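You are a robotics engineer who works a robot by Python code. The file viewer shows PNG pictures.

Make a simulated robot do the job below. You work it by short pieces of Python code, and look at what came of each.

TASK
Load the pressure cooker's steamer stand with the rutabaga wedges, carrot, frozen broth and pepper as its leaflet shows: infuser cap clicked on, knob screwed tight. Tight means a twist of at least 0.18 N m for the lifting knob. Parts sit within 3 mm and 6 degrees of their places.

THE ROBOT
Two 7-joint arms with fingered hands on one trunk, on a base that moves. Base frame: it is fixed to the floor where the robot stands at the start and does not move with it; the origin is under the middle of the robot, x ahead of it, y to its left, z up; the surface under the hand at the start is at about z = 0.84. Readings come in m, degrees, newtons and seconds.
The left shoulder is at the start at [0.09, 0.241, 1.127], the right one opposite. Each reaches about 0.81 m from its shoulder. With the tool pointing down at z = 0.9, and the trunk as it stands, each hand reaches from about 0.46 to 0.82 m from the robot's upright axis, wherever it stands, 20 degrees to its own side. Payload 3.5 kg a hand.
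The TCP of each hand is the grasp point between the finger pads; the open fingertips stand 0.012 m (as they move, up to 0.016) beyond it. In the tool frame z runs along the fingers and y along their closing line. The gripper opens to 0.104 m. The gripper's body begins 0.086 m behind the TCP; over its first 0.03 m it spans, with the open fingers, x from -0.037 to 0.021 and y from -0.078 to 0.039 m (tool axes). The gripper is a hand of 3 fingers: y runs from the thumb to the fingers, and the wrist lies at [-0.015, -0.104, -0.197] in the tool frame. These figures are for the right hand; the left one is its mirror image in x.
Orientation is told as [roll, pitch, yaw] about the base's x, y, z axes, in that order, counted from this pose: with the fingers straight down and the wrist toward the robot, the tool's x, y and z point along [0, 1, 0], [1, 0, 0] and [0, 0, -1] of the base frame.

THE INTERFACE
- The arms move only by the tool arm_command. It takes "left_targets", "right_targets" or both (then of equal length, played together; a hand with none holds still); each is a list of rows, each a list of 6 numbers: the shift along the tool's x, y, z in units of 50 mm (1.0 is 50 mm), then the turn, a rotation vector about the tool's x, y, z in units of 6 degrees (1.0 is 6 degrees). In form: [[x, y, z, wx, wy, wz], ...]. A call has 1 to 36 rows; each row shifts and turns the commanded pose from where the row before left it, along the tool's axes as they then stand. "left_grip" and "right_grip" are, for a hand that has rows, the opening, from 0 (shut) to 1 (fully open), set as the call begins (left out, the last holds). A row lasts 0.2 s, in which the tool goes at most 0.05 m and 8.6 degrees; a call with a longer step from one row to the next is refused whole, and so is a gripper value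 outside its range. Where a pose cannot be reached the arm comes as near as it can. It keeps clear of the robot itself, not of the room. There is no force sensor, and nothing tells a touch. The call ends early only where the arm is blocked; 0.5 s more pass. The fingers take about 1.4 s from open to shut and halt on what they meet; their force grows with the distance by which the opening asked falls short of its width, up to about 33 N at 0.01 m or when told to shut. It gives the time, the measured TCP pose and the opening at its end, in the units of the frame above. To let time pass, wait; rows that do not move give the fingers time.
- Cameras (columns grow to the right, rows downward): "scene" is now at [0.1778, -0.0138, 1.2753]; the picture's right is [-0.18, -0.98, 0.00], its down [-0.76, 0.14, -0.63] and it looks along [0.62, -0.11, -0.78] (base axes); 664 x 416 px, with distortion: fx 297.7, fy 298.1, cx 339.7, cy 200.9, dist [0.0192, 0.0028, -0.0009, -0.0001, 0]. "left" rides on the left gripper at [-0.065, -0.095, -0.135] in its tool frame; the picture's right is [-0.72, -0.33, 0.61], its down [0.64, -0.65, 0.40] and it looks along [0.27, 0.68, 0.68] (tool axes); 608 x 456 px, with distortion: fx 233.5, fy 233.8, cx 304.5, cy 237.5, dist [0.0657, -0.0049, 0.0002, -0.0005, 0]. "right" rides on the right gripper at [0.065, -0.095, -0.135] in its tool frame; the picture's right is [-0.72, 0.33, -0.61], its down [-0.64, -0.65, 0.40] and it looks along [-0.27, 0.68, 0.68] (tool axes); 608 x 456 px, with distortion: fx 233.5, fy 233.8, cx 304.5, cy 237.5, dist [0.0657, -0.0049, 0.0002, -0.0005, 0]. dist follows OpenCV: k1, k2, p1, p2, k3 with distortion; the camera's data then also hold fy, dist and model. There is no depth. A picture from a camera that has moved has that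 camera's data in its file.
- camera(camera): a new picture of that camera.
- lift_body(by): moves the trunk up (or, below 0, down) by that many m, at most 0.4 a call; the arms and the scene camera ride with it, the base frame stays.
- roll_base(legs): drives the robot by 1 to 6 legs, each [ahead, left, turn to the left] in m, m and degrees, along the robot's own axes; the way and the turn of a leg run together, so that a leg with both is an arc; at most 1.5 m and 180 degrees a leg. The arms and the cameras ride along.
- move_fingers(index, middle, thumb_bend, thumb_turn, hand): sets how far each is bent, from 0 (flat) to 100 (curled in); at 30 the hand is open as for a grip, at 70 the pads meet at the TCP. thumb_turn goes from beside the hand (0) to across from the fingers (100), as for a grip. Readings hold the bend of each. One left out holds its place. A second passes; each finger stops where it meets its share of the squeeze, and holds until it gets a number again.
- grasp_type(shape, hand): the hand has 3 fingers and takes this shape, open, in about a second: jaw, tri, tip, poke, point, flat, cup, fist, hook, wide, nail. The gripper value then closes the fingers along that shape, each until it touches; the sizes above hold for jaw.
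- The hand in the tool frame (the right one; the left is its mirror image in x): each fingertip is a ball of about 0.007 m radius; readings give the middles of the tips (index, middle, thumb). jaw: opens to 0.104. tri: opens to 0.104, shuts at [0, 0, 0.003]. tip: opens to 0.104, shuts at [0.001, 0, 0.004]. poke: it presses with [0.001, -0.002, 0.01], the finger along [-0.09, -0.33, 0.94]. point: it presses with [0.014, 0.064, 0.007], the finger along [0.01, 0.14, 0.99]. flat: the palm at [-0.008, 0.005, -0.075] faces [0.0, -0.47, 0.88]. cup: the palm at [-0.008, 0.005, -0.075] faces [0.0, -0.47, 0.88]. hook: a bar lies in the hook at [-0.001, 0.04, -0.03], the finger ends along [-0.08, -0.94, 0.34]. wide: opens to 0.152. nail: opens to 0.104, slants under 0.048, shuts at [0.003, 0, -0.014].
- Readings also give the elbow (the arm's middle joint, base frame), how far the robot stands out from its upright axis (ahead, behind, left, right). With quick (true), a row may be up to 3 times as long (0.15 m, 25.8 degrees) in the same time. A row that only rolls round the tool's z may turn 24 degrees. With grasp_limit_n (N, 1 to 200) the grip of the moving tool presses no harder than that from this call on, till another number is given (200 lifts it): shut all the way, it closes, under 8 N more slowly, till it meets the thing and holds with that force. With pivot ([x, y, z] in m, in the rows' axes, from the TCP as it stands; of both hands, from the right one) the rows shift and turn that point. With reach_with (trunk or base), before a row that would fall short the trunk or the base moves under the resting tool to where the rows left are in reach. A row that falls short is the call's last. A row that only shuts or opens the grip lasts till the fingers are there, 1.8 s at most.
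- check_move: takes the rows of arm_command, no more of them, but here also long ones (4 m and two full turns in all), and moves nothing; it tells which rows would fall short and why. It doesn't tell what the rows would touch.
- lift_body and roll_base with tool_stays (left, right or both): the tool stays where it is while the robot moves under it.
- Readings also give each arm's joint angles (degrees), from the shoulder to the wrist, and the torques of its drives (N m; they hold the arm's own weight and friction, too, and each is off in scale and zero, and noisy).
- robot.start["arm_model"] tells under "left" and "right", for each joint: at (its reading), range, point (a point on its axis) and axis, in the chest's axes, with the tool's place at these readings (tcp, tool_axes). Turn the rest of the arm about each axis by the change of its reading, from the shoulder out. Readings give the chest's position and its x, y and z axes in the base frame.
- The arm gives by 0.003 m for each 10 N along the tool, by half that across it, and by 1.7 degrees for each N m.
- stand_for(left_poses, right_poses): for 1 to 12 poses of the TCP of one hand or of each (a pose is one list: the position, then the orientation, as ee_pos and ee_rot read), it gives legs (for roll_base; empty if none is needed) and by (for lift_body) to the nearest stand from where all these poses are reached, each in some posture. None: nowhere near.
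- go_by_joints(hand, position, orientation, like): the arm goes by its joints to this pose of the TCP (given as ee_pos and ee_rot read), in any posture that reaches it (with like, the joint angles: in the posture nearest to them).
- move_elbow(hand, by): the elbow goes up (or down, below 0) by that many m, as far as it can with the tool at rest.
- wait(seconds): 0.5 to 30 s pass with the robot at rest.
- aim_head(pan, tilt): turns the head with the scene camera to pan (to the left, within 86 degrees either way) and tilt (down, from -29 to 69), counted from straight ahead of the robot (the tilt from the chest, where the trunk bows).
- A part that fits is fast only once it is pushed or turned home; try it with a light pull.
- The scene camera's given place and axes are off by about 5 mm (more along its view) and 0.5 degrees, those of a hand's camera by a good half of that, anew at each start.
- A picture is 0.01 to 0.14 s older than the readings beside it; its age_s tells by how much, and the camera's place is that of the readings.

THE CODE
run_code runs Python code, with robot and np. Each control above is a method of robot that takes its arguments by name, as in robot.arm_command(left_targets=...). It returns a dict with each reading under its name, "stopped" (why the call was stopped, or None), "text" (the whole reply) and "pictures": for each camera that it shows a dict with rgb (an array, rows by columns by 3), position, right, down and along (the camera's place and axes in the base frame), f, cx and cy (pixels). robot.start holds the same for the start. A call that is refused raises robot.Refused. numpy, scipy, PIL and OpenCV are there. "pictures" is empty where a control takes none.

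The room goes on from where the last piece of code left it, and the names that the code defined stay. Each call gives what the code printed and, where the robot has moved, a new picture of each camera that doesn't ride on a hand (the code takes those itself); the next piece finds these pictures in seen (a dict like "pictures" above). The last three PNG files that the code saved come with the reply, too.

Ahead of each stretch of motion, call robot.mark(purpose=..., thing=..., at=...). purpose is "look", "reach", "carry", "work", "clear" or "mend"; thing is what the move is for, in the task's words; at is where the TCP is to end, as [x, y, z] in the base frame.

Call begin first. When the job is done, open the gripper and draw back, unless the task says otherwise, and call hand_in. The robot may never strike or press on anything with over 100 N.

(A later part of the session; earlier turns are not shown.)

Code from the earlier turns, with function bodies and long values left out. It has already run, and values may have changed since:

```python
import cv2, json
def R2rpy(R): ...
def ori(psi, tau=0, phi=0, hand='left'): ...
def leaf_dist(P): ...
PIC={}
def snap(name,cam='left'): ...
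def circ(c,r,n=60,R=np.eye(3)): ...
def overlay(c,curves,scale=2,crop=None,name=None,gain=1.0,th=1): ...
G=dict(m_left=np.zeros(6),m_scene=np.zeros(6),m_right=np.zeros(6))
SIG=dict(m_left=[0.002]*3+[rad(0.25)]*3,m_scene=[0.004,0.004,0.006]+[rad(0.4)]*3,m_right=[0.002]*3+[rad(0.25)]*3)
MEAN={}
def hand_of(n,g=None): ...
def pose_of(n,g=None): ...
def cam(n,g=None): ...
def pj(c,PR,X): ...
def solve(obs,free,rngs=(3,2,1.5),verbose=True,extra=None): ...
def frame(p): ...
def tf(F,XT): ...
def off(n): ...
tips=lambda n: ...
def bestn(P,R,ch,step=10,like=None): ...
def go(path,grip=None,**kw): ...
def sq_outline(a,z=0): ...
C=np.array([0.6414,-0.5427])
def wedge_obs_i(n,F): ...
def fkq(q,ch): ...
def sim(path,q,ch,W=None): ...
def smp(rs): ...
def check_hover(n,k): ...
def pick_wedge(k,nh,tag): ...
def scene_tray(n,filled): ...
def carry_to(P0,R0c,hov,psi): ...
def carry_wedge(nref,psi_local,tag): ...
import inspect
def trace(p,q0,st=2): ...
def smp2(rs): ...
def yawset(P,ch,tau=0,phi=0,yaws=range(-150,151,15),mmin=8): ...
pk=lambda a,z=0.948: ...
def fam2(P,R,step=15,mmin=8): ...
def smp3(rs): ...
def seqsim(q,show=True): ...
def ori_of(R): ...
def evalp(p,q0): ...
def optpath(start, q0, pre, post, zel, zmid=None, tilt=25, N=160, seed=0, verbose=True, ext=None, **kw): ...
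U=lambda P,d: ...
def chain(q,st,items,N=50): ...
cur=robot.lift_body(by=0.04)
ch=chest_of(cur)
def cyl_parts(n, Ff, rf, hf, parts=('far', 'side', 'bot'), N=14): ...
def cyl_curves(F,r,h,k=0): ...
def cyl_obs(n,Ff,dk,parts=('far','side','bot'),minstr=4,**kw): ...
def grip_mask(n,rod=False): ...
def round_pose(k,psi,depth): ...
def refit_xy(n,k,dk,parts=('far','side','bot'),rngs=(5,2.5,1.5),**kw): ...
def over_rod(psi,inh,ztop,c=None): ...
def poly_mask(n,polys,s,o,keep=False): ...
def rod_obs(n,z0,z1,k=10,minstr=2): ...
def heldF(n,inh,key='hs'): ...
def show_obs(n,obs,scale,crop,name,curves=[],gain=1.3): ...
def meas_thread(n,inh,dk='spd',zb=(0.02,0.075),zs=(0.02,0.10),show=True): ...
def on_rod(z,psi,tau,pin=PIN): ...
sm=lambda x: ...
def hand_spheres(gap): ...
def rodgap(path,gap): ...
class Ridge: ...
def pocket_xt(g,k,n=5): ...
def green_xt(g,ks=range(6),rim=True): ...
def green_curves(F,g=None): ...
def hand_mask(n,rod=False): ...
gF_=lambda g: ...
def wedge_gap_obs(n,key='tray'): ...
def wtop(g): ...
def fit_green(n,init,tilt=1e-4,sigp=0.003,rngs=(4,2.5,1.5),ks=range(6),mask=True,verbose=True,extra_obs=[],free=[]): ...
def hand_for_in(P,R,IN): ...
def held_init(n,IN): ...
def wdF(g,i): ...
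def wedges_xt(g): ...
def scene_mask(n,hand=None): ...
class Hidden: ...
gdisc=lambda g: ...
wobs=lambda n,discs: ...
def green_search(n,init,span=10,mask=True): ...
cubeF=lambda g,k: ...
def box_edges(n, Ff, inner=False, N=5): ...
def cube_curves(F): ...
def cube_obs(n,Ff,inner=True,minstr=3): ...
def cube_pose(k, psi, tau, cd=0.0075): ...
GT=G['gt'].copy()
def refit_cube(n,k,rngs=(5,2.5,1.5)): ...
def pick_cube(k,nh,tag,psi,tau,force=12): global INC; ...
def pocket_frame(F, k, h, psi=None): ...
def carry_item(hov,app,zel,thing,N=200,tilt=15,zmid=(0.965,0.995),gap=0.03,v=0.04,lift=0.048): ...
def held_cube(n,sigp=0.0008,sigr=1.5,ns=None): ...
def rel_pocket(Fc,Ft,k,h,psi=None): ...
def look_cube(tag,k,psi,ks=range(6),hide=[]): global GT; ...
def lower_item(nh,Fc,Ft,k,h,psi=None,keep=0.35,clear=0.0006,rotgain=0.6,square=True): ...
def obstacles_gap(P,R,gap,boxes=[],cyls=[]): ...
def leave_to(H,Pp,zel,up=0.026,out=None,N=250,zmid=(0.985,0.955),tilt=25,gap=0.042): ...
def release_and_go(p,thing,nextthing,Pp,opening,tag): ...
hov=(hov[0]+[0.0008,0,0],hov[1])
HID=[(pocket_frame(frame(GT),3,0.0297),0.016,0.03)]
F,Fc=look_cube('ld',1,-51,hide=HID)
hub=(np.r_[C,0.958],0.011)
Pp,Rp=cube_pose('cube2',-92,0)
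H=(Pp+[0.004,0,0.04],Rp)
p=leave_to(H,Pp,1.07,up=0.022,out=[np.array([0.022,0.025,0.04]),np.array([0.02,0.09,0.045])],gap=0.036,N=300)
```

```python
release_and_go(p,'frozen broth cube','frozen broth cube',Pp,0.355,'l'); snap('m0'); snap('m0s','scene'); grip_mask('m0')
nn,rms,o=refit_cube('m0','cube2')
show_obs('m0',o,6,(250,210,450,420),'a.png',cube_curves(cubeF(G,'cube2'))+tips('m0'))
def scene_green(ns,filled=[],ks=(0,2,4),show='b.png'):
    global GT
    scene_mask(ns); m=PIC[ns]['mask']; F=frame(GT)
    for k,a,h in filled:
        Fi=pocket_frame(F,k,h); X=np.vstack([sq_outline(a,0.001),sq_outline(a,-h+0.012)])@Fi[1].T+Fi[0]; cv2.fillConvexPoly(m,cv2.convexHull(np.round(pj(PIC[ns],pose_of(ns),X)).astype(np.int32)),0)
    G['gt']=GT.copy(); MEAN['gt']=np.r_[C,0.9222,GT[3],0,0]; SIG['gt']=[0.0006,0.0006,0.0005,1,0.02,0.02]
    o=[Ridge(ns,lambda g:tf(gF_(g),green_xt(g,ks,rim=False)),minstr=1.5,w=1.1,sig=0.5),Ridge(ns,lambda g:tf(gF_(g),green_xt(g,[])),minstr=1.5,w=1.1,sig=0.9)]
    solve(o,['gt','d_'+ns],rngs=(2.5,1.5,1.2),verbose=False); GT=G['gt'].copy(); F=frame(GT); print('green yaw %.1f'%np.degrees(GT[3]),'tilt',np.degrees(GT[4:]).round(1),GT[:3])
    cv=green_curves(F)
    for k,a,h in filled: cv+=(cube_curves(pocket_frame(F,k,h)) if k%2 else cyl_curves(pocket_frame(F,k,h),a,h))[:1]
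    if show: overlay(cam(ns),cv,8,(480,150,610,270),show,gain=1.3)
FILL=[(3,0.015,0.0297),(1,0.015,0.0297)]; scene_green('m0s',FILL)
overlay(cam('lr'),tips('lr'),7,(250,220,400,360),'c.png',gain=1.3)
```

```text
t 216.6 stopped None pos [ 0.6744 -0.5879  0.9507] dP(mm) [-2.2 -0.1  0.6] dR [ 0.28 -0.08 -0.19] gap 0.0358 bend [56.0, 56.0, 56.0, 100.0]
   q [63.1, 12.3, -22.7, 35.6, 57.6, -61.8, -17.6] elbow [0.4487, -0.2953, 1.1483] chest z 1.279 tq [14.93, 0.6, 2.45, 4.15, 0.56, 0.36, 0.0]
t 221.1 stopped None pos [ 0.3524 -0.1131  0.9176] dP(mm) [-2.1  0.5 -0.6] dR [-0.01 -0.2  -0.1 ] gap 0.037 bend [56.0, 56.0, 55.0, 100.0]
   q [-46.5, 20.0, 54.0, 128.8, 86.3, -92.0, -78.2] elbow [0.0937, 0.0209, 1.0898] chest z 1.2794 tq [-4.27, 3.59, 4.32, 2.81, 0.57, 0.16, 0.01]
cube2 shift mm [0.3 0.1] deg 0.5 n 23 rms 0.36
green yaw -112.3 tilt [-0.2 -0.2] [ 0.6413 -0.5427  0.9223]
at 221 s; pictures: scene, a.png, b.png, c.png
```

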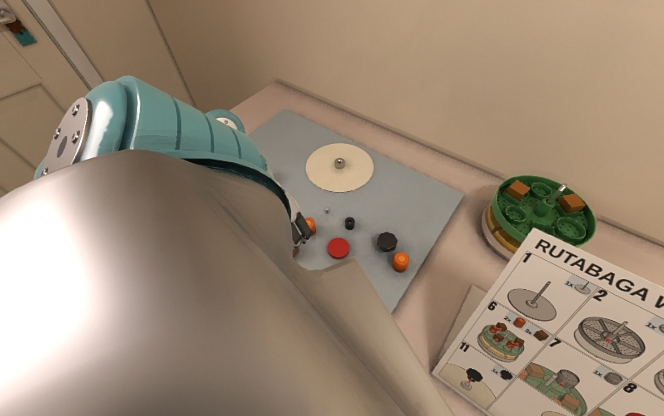

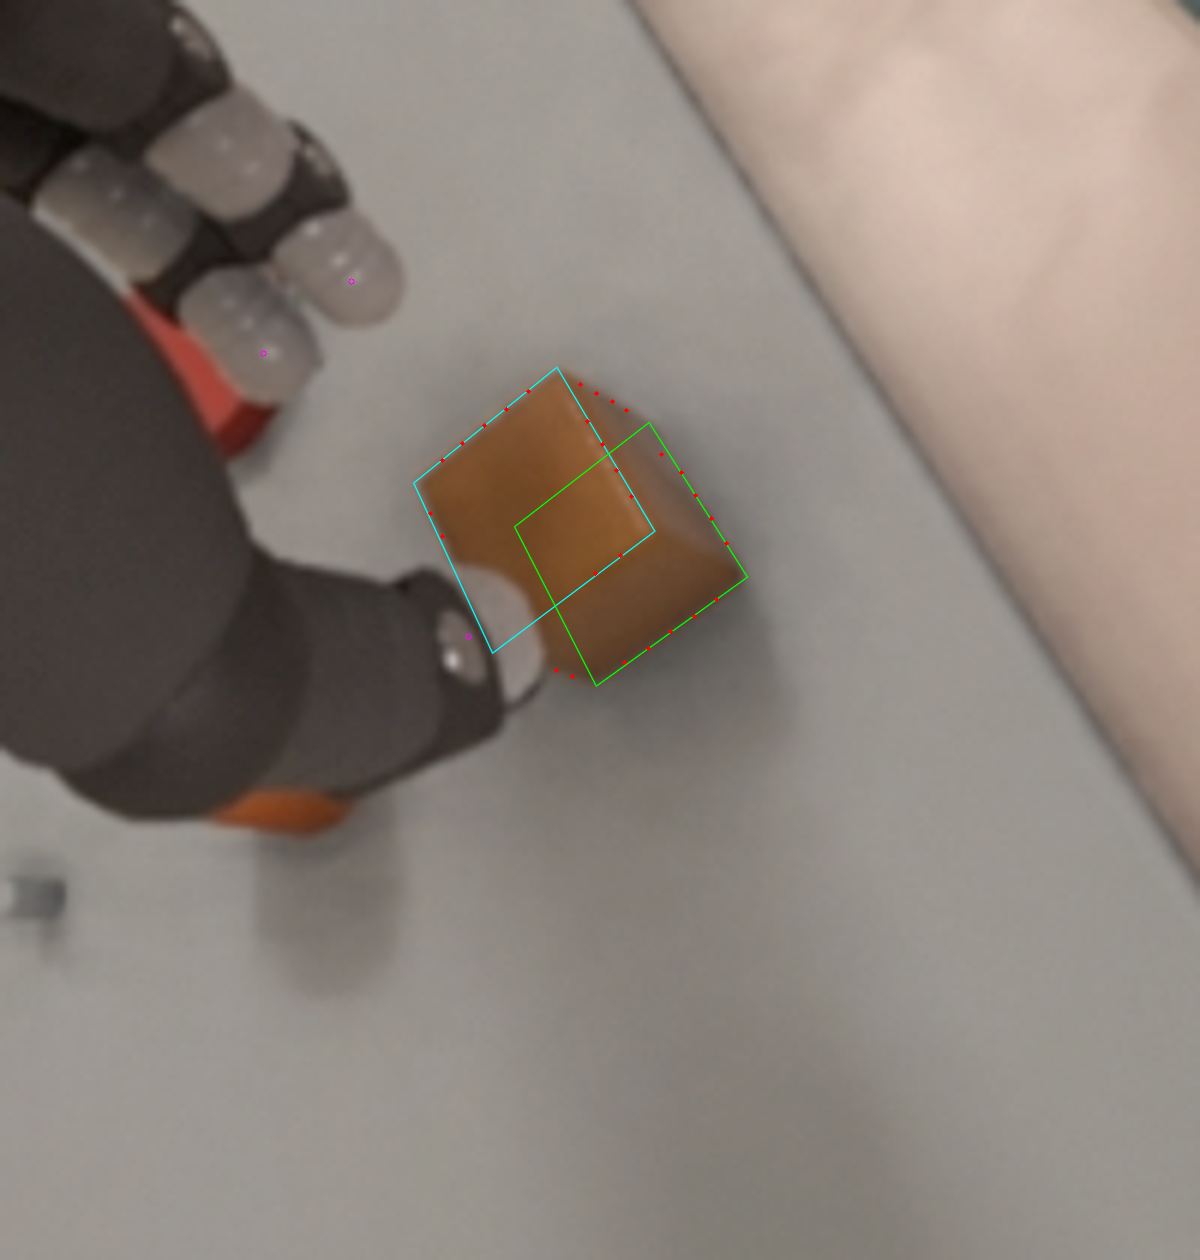

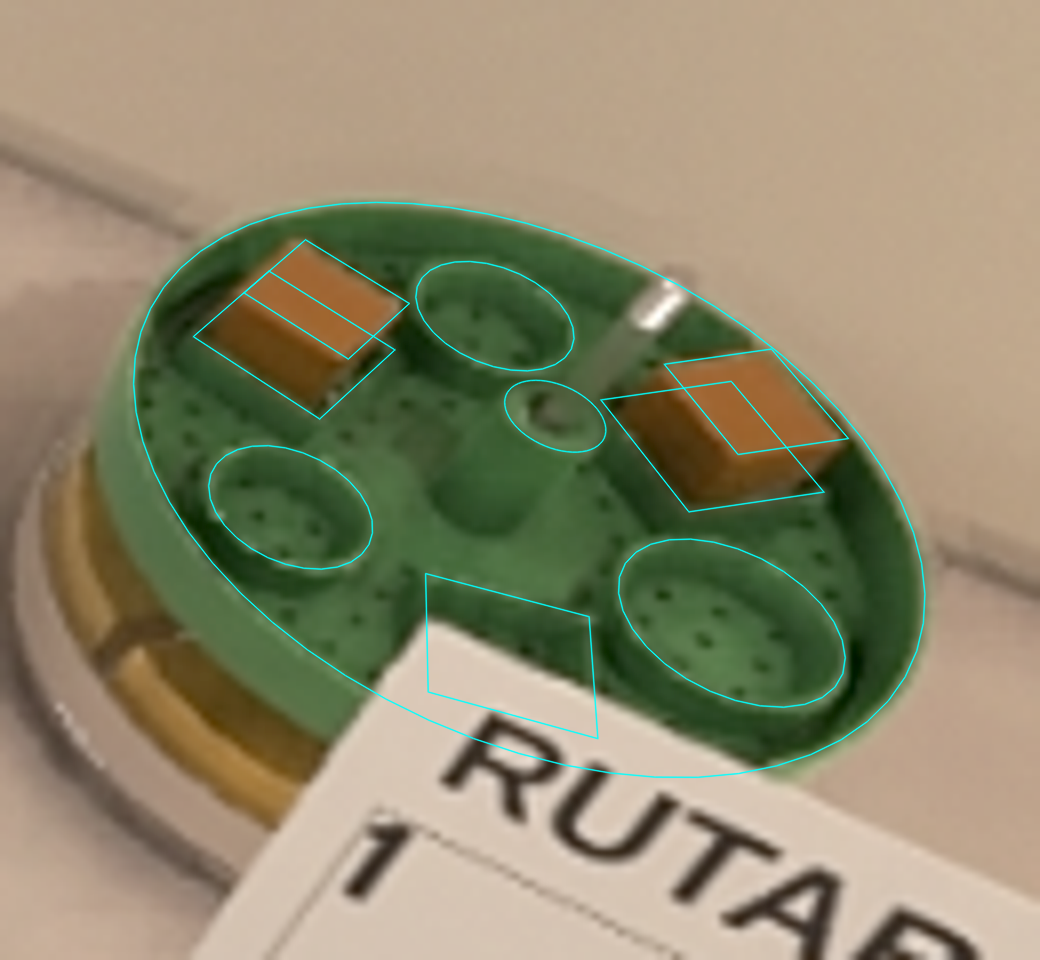

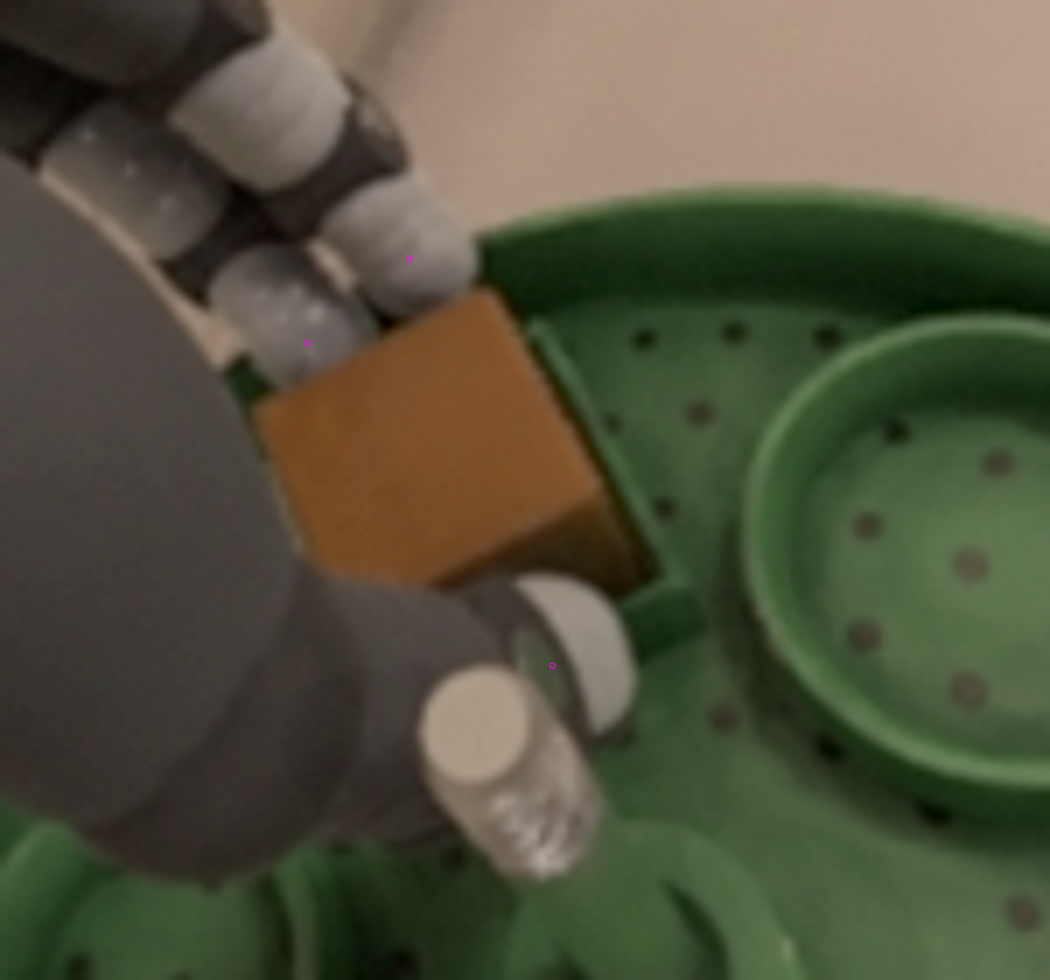

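```python
src=inspect.getsource(pick_cube).replace("go(make_path([(Pp+0.6*dP,Rp)],v=0.018))","go(make_path([(Pp+0.6*dP,Rp)],v=0.018),grip=0.42)"); exec(src)
pick_cube('cube2','m0','m',-92,0)
hov=hand_for_in(*pocket_frame(frame(np.r_[C,0.922,GT[3]]),5,0.0297+0.019,-82),INC); hov=(hov[0]+[0.0008,0.0003,0],hov[1]); print(hov[0],R2rpy(hov[1]))
p=carry_item(hov,[np.array([-0.004,0.035,0.018])],1.09,'frozen broth cube',zmid=(0.96,0.99))
print(rodgap([(hov[0]-[0,0,0.019],hov[1])],0.042), min(leaf_dist(a[0]+a[1]@[-0.072,-0.108,-0.147]).min() for a in p))
go(p); snap('mh'); snap('mhs','scene'); print(cur['left_fingertips'])
HID=[(pocket_frame(frame(GT),k,0.0297),0.016,0.03) for k in (3,1)]
F,Fc=look_cube('mh',5,-82,hide=HID); print(off('mh')[0])
```

```text
t 222.3 stopped None pos [ 0.3509 -0.113   0.8797] dP(mm) [-0.6  0.7  1.2] dR [-0.19  0.21 -0.06] gap 0.0428 bend [53.0, 53.0, 54.0, 100.0]
   q [-45.4, 18.0, 48.8, 123.9, 81.9, -88.6, -83.2] elbow [0.0896, 0.0109, 1.0832] chest z 1.2794 tq [-3.41, 3.54, 4.66, 3.15, 0.61, 0.04, -0.01]
cube2 shift mm [0.6 0.6] deg -1.4 n 17 rms 0.26
grasp offset mm [ 0.7  0.4 -0.8]
t 223.8 stopped None pos [ 0.3509 -0.113   0.8798] dP(mm) [-0.6  0.7  1.3] dR [-0.19  0.21 -0.06] gap 0.0257 bend [61.0, 61.0, 59.0, 100.0]
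   q [-45.4, 18.0, 48.9, 124.0, 81.9, -88.6, -83.2] elbow [0.0896, 0.0109, 1.0832] chest z 1.2794 tq [-3.82, 4.12, 5.02, 2.84, 0.73, 0.02, 0.07]
[[-0.0056, 0.0186, 0.0041], [0.0111, 0.0192, 0.0044], [0.0005, -0.0204, 0.0031]]
cube2 shift mm [0.4 1.4] deg -1.0 n 17 rms 0.31
in hand [ 0.0024 -0.0018 -0.0025] yaw in hand -2.4
[ 0.5847 -0.5521  0.9682] [ -0.0972  -0.0996 -79.9149]
cost 21.3 rows 18 [ 46.  20. -26.  83.  49. -78. -21.] m13 step 9 leaf 0.146 Ez 1.079 [ 3  2 -4  3  1  1  1 -1  3  1]
rod gap [195 159 122  86  52  31  33  37  39] z [0.885 0.904 0.933 0.944 0.95  0.954 0.96  0.969 0.979 0.986 0.99  0.99  0.989 0.989 0.987 0.982 0.972 0.968]
carry 18 rows end [ 46.  20. -26.  83.  49. -78. -21.] margin 13 (j4) err 0.000 arm-leaflet 0.140 hand-leaflet 0.081 elbow zmin 1.07 elbow r 0.39 min|j6| 78
[28] 0.07147149047945237
t 227.8 stopped None pos [ 0.584  -0.5521  0.9657] dP(mm) [-0.7 -0.  -2.5] dR [ 0.29  0.05 -0.19] gap 0.0257 bend [61.0, 61.0, 59.0, 100.0]
   q [45.8, 19.5, -25.7, 82.2, 48.3, -78.8, -22.3] elbow [0.4224, -0.236, 1.0786] chest z 1.2793 tq [11.85, 1.13, 4.55, 4.37, 0.33, 0.54, 0.04]
[[-0.0062, 0.0182, 0.0036], [0.0111, 0.0192, 0.0044], [0.0005, -0.0204, 0.0031]]
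green centre [ 0.6409 -0.5414  0.9233] yaw -112.4 tilt [0.07 0.09]
[('ridge', 51, 0.3), ('rim', 27, 0.75), ('dots', 92, 0.52)]
held: slip mm [ 0.   0.2 -0.1] deg [ 0.2  2.  -0.4] [(17, 0.28), (5, 0.63)]
bottom vs pocket (world) mm [-0.  -0.9 16.3] deg [-2.   0.7 -0.5]
[0.0005 0.0002 0.0013]
at 228 s; pictures: scene, a.png, b.png
```

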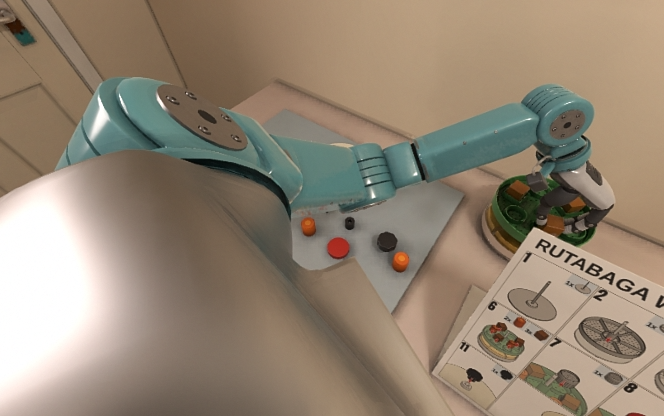

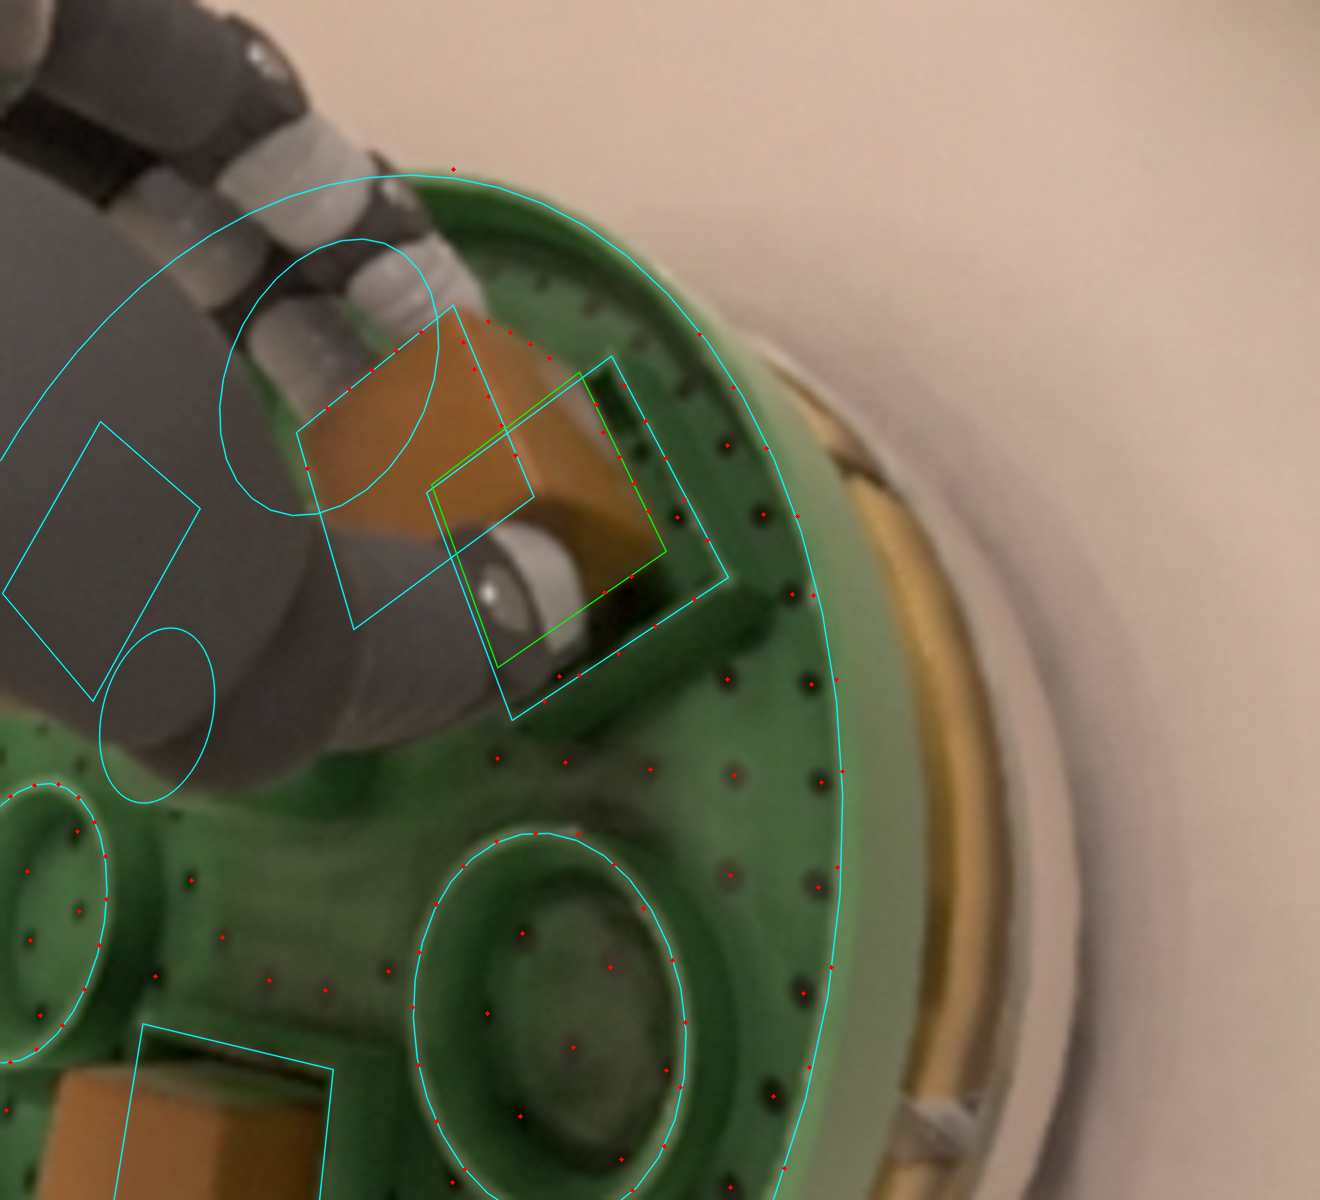

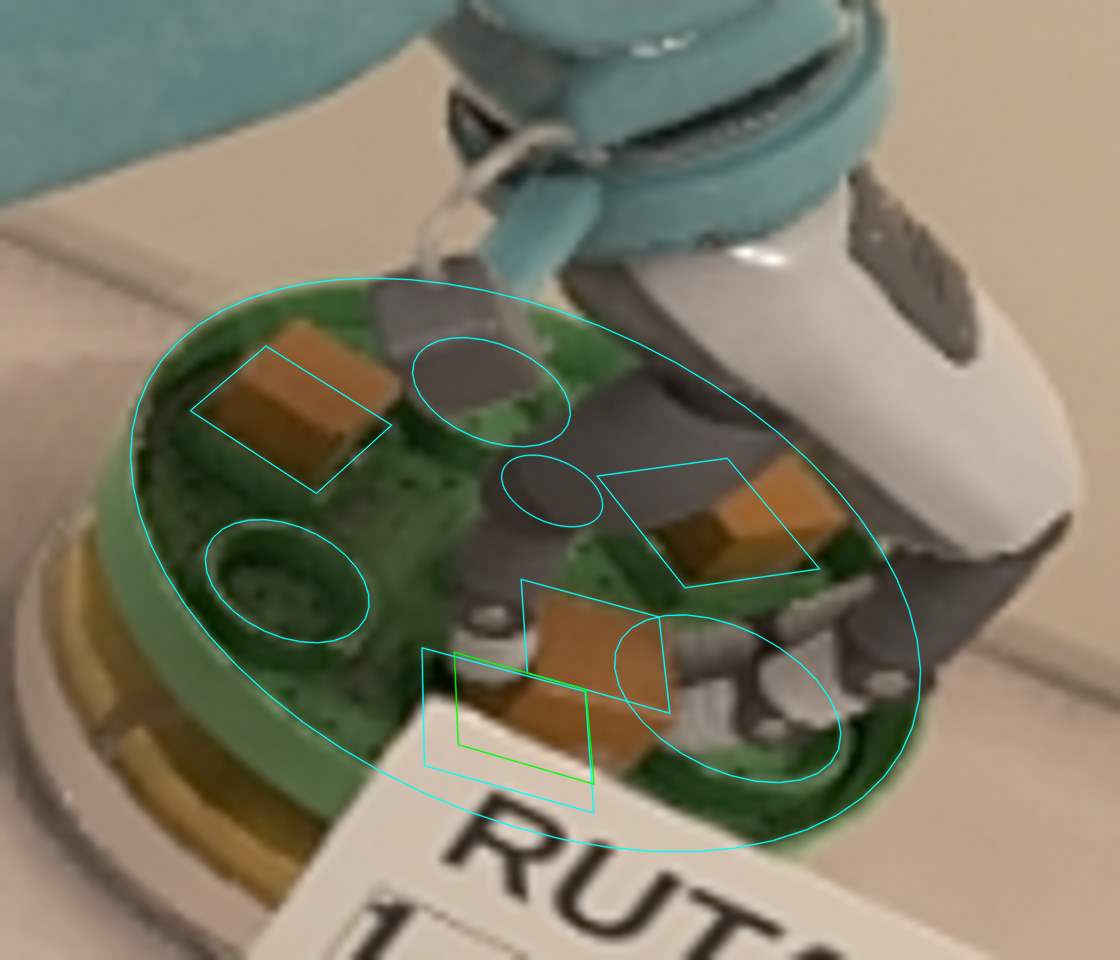

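```python
lower_item('mh',(Fc[0]+[0.0003,-0.0005,0],Fc[1]),F,5,0.0297,-82,clear=0.0003); snap('md'); snap('mds','scene'); print(cur['left_fingertips'])
F,Fc=look_cube('md',5,-82,hide=HID); print(off('md')[0])
```

```text
correction mm [ -1.    1.4 -16.9]
t 229.1 stopped None pos [ 0.5828 -0.551   0.9514] dP(mm) [-0.9 -0.3  0.1] dR [0.06 0.1  0.01] gap 0.0245 bend [62.0, 61.0, 61.0, 100.0]
   q [43.2, 20.0, -26.0, 83.5, 46.8, -76.1, -22.5] elbow [0.4133, -0.226, 1.0696] chest z 1.2793 tq [11.73, 0.43, 4.4, 3.73, 0.34, 0.55, 0.01]
[[-0.0062, 0.0182, 0.0036], [0.0111, 0.0192, 0.0044], [0.0012, -0.0209, 0.003]]
green centre [ 0.6407 -0.5424  0.923 ] yaw -112.4 tilt [0.15 0.24]
[('ridge', 41, 0.26), ('rim', 29, 0.68), ('dots', 78, 0.53)]
held: slip mm [ 0.4  0.2 -0.2] deg [-0.6 -2.3 -1. ] [(14, 0.4), (5, 0.19)]
bottom vs pocket (world) mm [1.3 1.3 0.6] deg [ 3.6 -1.4 -0.6]
[ 0.001  -0.0002  0.0001]
at 229 s; pictures: scene, a.png, b.png
```

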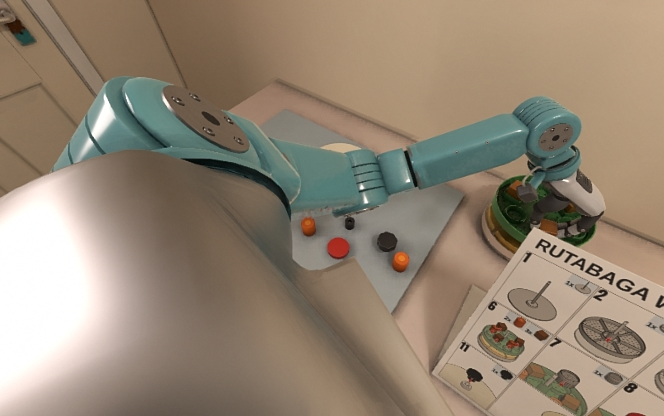

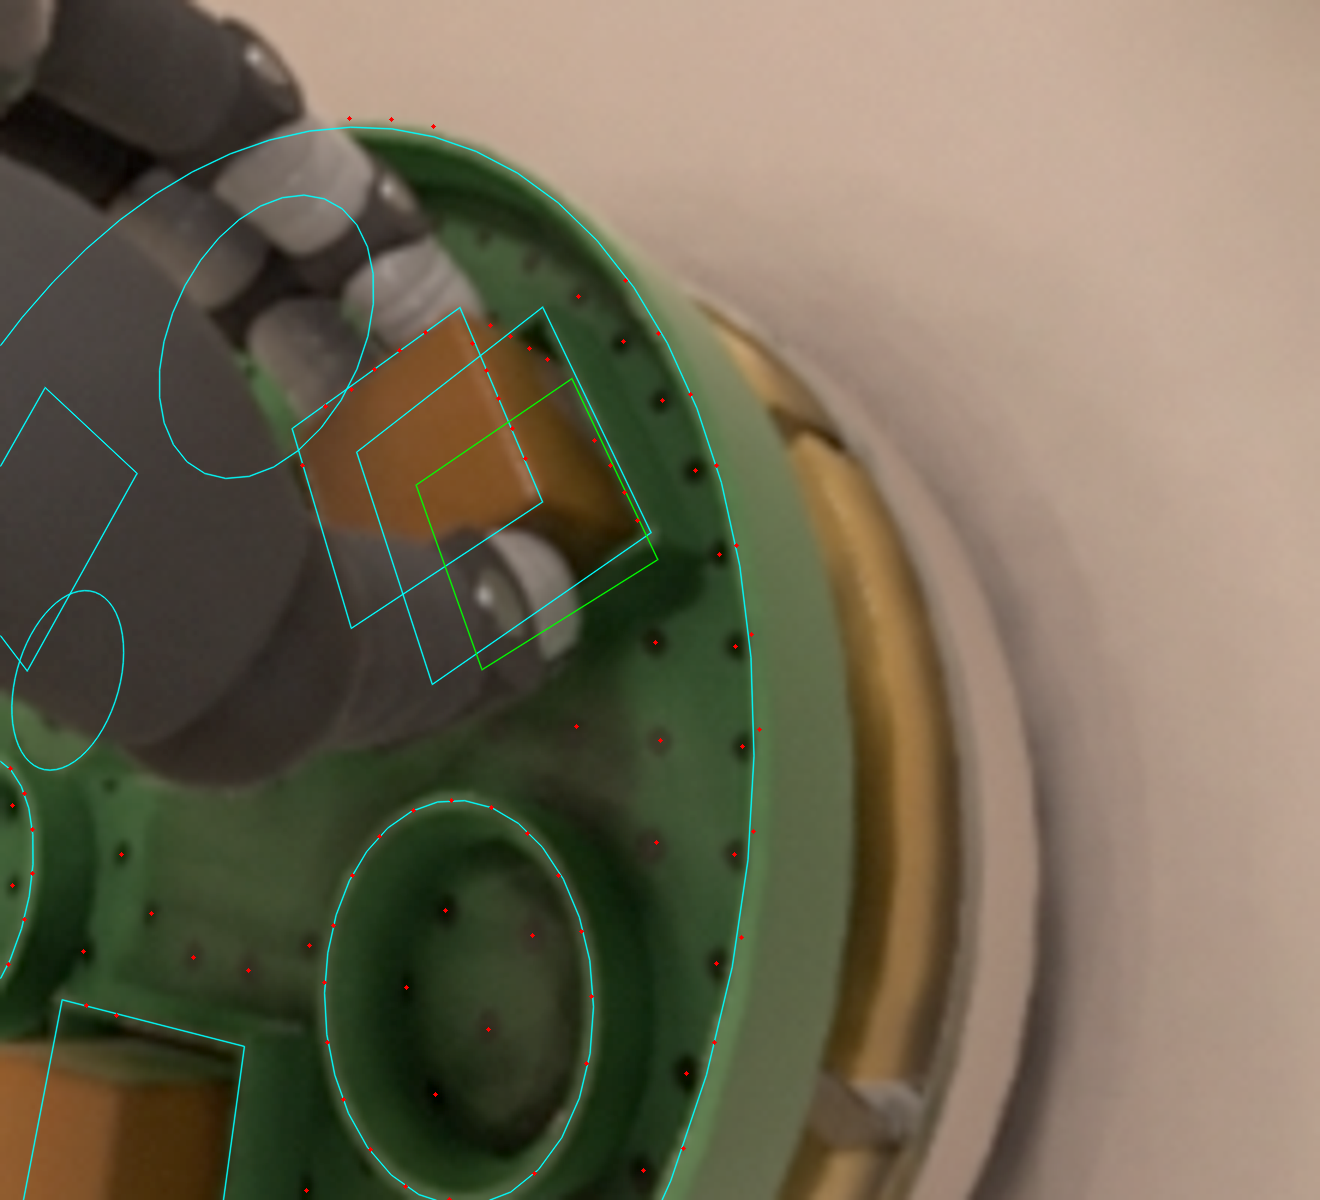

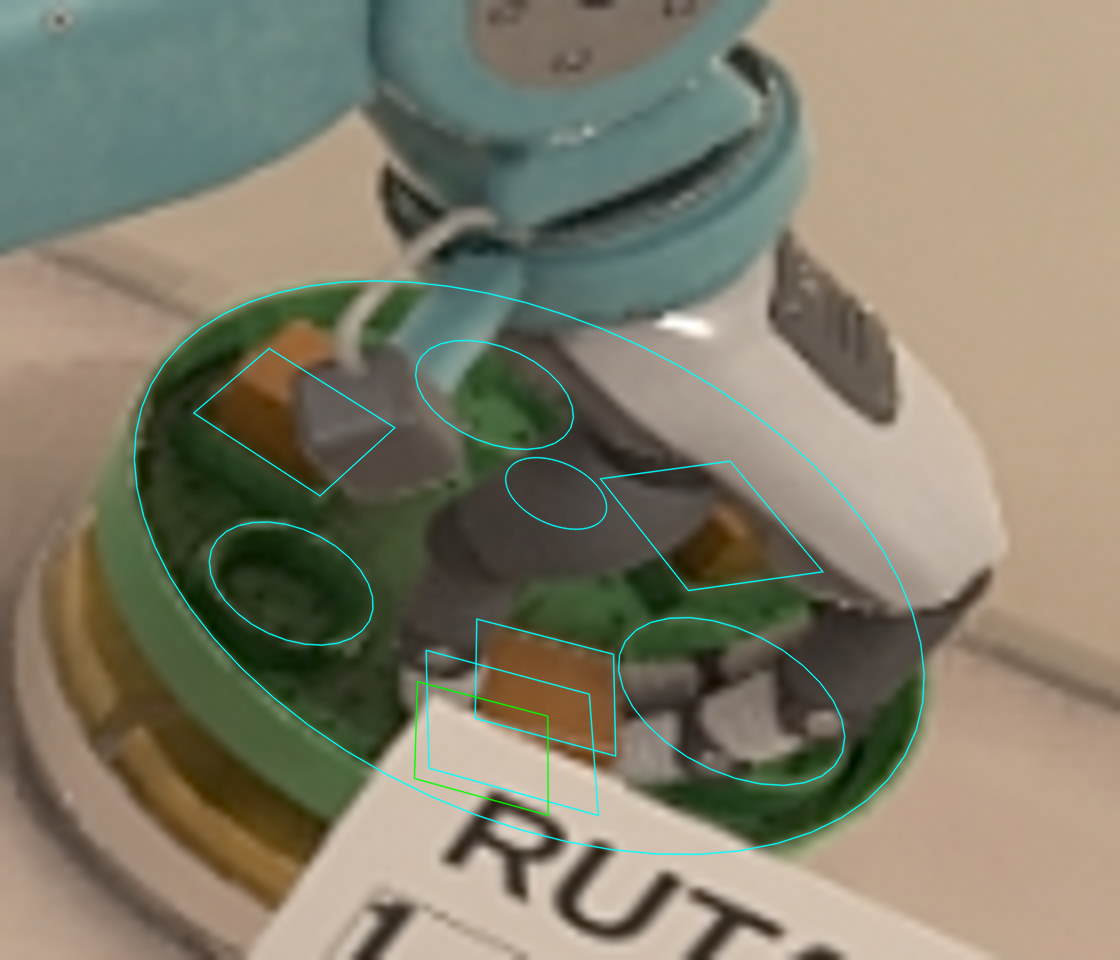

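```python
Fg=frame(np.r_[C,0.9222,GT[3]]); boxes=[pocket_frame(Fg,k,0.030) for k in (1,3,5)]
for k,ht,gap in ((2,0.033,0.038),(4,0.033,0.038),(0,0.032,0.047),(0,0.040,0.054)):
    print('pocket',k,'gap',gap)
    for psi in range(-120,31,10):
        R=ori(psi); P=pocket_frame(Fg,k,ht-0.003)[0]-R@[0.002,0.001,0]
        m=bestn(P,R,ch,step=10)[0]
        print('  ',psi,obstacles_gap(P,R,gap,boxes,[hub]),rodgap([(P,R)],gap),'m',int(m),'cam-leaf %.3f'%leaf_dist(P+R@[-0.072,-0.108,-0.147])[0])
```

```text
pocket 2 gap 0.038
   -120 [-0.8 26.6 52.9 15.2] [14] m -99 cam-leaf 0.271
   -110 [-2.7 21.1 60.5 21.2] [19] m -99 cam-leaf 0.248
   -100 [-3.2 15.7 68.7 27. ] [24] m -99 cam-leaf 0.225
   -90 [-1.3 10.7 76.1 31.6] [29] m 1 cam-leaf 0.204
   -80 [ 2.   6.3 82.3 36.2] [34] m 18 cam-leaf 0.184
   -70 [ 6.4  2.6 79.5 35.7] [33] m 33 cam-leaf 0.167
   -60 [11.5 -0.2 73.2 30.3] [28] m 45 cam-leaf 0.156
   -50 [17.2 -1.8 67.2 24.7] [22] m 55 cam-leaf 0.150
   -40 [23.  -0.  62.  18.5] [17] m 56 cam-leaf 0.149
   -30 [27.6  4.5 57.7 12.6] [12] m 54 cam-leaf 0.152
   -20 [30.7  9.4 54.7  7.4] [8] m 52 cam-leaf 0.159
   -10 [26.4 14.  52.9  3.8] [6] m 49 cam-leaf 0.170
   0 [21.9 18.7 52.2  2.3] [6] m 45 cam-leaf 0.184
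   10 [17.2 23.4 52.6  3.1] [7] m 40 cam-leaf 0.201
   20 [12.1 27.9 54.1  6.2] [11] m 26 cam-leaf 0.220
   30 [ 6.8 32.1 56.7 11. ] [16] m 11 cam-leaf 0.241
pocket 4 gap 0.038
   -120 [67.  23.8 -3.5 24.3] [21] m 42 cam-leaf 0.201
   -110 [59.2 28.6 -1.1 18.9] [19] m 52 cam-leaf 0.180
   -100 [51.9 32.8 -2.  13. ] [16] m 59 cam-leaf 0.158
   -90 [46.  28.7 -3.5  6.6] [10] m 65 cam-leaf 0.135
   -80 [42.3 24.3 -1.8  1.2] [2] m 59 cam-leaf 0.112
   -70 [40.6 19.7  3.3 -1.2] [-6] m 54 cam-leaf 0.091
   -60 [40.3 15.1  8.7 -1.3] [-9] m 51 cam-leaf 0.072
   -50 [40.6 10.5 13.2 -0. ] [-3] m 48 cam-leaf 0.060
   -40 [39.7  6.3 17.8 -1.5] [-10] m 46 cam-leaf 0.057
   -30 [40.3  1.2 22.4 -1.1] [-5] m 45 cam-leaf 0.060
   -20 [42.3 -3.1 26.8  2.3] [2] m 43 cam-leaf 0.067
   -10 [46.5 -3.  31.1  8.3] [8] m -99 cam-leaf 0.077
   0 [52.9 -0.8 26.6 15.2] [14] m -99 cam-leaf 0.091
   10 [60.5 -2.7 21.1 21.2] [19] m -99 cam-leaf 0.108
   20 [68.7 -3.2 15.7 27. ] [24] m -99 cam-leaf 0.127
   30 [76.1 -1.3 10.7 31.6] [29] m 17 cam-leaf 0.148
pocket 0 gap 0.047
   -120 [19.3 47.7 23.4 -1.1] [1] m -99 cam-leaf 0.187
   -110 [24.5 48.  18.2 -0.4] [3] m 4 cam-leaf 0.165
   -100 [29.5 49.6 12.8  3.1] [8] m 21 cam-leaf 0.143
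   -90 [34.2 52.5  7.   8.8] [14] m 38 cam-leaf 0.125
   -80 [31.6 57.1  1.  15.2] [21] m 51 cam-leaf 0.110
   -70 [26.3 62.9 -3.5 21.5] [27] m 52 cam-leaf 0.098
   -60 [20.9 69.5 -3.9 27.4] [33] m 52 cam-leaf 0.089
   -50 [14.6 76.3 -2.3 32.9] [37] m 51 cam-leaf 0.084
   -40 [ 8.5 82.6  1.1 38.2] [35] m 50 cam-leaf 0.083
   -30 [ 2.9 85.6  5.8 40.8] [33] m 47 cam-leaf 0.086
   -20 [-1.7 80.2 11.2 35.7] [28] m 45 cam-leaf 0.093
   -10 [-4.4 73.9 17.1 30.3] [24] m 41 cam-leaf 0.104
   0 [-4.7 66.5 23.2 25. ] [21] m -99 cam-leaf 0.118
   10 [-3.1 58.4 28.7 19.4] [18] m -99 cam-leaf 0.134
   20 [-4.6 50.4 34.1 12.8] [16] m -99 cam-leaf 0.154
   30 [-4.7 43.9 31.8  6.1] [10] m -99 cam-leaf 0.175
pocket 0 gap 0.054
   -120 [20.5 46.8 25.3 -0.1] [-2] m -99 cam-leaf 0.187
   -110 [26.  47.1 19.7  0.3] [0] m 5 cam-leaf 0.164
   -100 [31.3 48.7 14.   3.5] [6] m 23 cam-leaf 0.143
   -90 [36.3 51.8  8.1  8.8] [13] m 40 cam-leaf 0.124
   -80 [33.3 56.7  2.3 15.2] [21] m 51 cam-leaf 0.108
   -70 [27.4 62.9 -2.7 21.2] [28] m 52 cam-leaf 0.096
   -60 [21.5 69.6 -3.6 27.3] [33] m 52 cam-leaf 0.088
   -50 [15.7 76.2 -1.6 33.3] [39] m 52 cam-leaf 0.083
   -40 [10.3 82.3  1.8 39.2] [41] m 50 cam-leaf 0.082
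   -30 [ 5.4 86.7  6.2 43. ] [37] m 48 cam-leaf 0.085
   -20 [ 1.2 80.8 11.4 37.5] [33] m 45 cam-leaf 0.092
   -10 [-2.1 74.8 17.1 31.7] [29] m 41 cam-leaf 0.102
   0 [-4.  67.9 23.  25.8] [26] m 35 cam-leaf 0.116
   10 [-1.1 60.3 29.1 19.8] [23] m 30 cam-leaf 0.133
   20 [-2.1 52.9 35.1 13.7] [16] m 29 cam-leaf 0.153
   30 [-4.  46.3 34.5  7. ] [10] m -99 cam-leaf 0.174
at 229 s; pictures: none, as the robot has not moved
```

```python
def hand_spheres(gap):
    y=gap/2+0.007; u=np.clip((gap-0.014)/0.03,0,1.5); S=[]
    dip=np.array([0.013-0.004*u,-0.009-0.004*u]); pip=np.array([0.027-0.008*u,-0.026-0.006*u])
    for x0,x1 in ((-0.0065,-0.012),(0.011,0.011)):
        pts=[(x0,y,0.004,0.0072),(x0*0.8+x1*0.2,y+dip[0],0.004+dip[1],0.0082),((x0+x1)/2,y+pip[0],0.004+pip[1],0.0098),(x1,0.028,-0.066,0.012)]
        for a,b in zip(pts[:-1],pts[1:]): S+=[np.array(a)*(1-t)+np.array(b)*t for t in np.linspace(0,1,4)]
    pts=[(0,-y,0.003,0.008),(-0.002,-y-0.010,-0.014,0.009),(-0.004,-0.027-0.3*gap/2,-0.045,0.012),(-0.005,-0.026-0.15*gap/2,-0.07,0.015),(-0.005,-0.03,-0.095,0.014)]
    for a,b in zip(pts[:-1],pts[1:]): S+=[np.array(a)*(1-t)+np.array(b)*t for t in np.linspace(0,1,3)]
    for x in (-0.009,0.008,0.022):
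        for t in np.linspace(0,1,5): S.append([x,0.022-0.08*t,-0.078-0.06*t,0.013])
    S.append([-0.072,-0.108,-0.147,0.028])
    return np.array(S)
def sphere_curves(nh,nv):
    S=hand_spheres(PIC[nh]['state']['left_finger_gap']); Ph,Rh=hand_of(nh); cs=cam(nv); cv=[]
    for s_ in S[:30]:
        X=Ph+Rh@s_[:3]; d=X-cs['position']; d/=np.linalg.norm(d); u=np.cross(d,[0,0,1]); u/=np.linalg.norm(u); cv.append(circ(X,s_[3],20,np.c_[u,np.cross(d,u),d]))
    return cv
overlay(cam('t0s'),sphere_curves('t0','t0s'),14,(380,145,450,205),'a.png',gain=1.3)
overlay(cam('lhs'),sphere_curves('lh','lhs'),14,(555,140,630,215),'b.png',gain=1.3)
overlay(cam('k0'),sphere_curves('k0','k0'),7,(240,195,380,350),'c.png',gain=1.3)
for k,ht,gap,psis in ((2,0.034,0.037,(-75,-30,-25)),(4,0.034,0.037,(-120,-115,-110,-105,-100,-95,-90,-85)),(0,0.032,0.047,(-95,-90,-85))):
    for dep in (0.003,0.001):
        for psi in psis:
            R=ori(psi); P=pocket_frame(Fg,k,ht-dep)[0]-R@[0.002,0.001,0]
            print(k,dep,psi,obstacles_gap(P,R,gap,boxes,[hub]),rodgap([(P,R)],gap))
```

```text
2 0.003 -75 [ 6.   5.1 82.8 37.8] [36]
2 0.003 -30 [27.7  5.1 58.3 13.1] [13]
2 0.003 -25 [30.   7.4 56.7 10.5] [11]
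2 0.001 -75 [ 6.9  6.1 83.1 37.8] [37]
2 0.001 -30 [27.7  5.3 58.7 14. ] [13]
2 0.001 -25 [30.   7.4 57.1 11.5] [11]
4 0.003 -120 [68.6 23.9 -1.8 24.6] [22]
4 0.003 -115 [65.6 26.2 -1.1 22.1] [21]
4 0.003 -110 [62.6 28.5  0.5 19.3] [20]
4 0.003 -105 [59.7 30.8  1.8 16.4] [19]
4 0.003 -100 [57.  32.8  0.4 13.5] [17]
4 0.003 -95 [54.5 30.7 -0.7 10.7] [14]
4 0.003 -90 [52.3 28.6 -1.6  8.1] [11]
4 0.003 -85 [50.6 26.5 -1.7  5.8] [7]
4 0.001 -120 [69.1 23.9 -0.2 24.6] [23]
4 0.001 -115 [66.1 26.2  0.5 22.1] [22]
4 0.001 -110 [63.2 28.5  1.9 19.4] [21]
4 0.001 -105 [60.3 30.8  3.  16.7] [20]
4 0.001 -100 [57.7 32.8  1.7 13.9] [17]
4 0.001 -95 [55.3 30.7  0.8 11.1] [14]
4 0.001 -90 [53.2 28.6  0.1  8.6] [11]
4 0.001 -85 [51.6 26.5 -0.2  6.4] [7]
0 0.003 -95 [31.9 50.9 10.   5.8] [11]
0 0.003 -90 [34.2 52.5  7.   8.8] [14]
0 0.003 -85 [34.5 54.6  3.9 12.1] [18]
0 0.001 -95 [31.9 51.3 10.   6.5] [11]
0 0.001 -90 [34.2 53.   7.3  9.2] [14]
0 0.001 -85 [34.5 55.1  4.5 12.1] [18]
at 229 s; pictures: a.png, b.png, c.png
```

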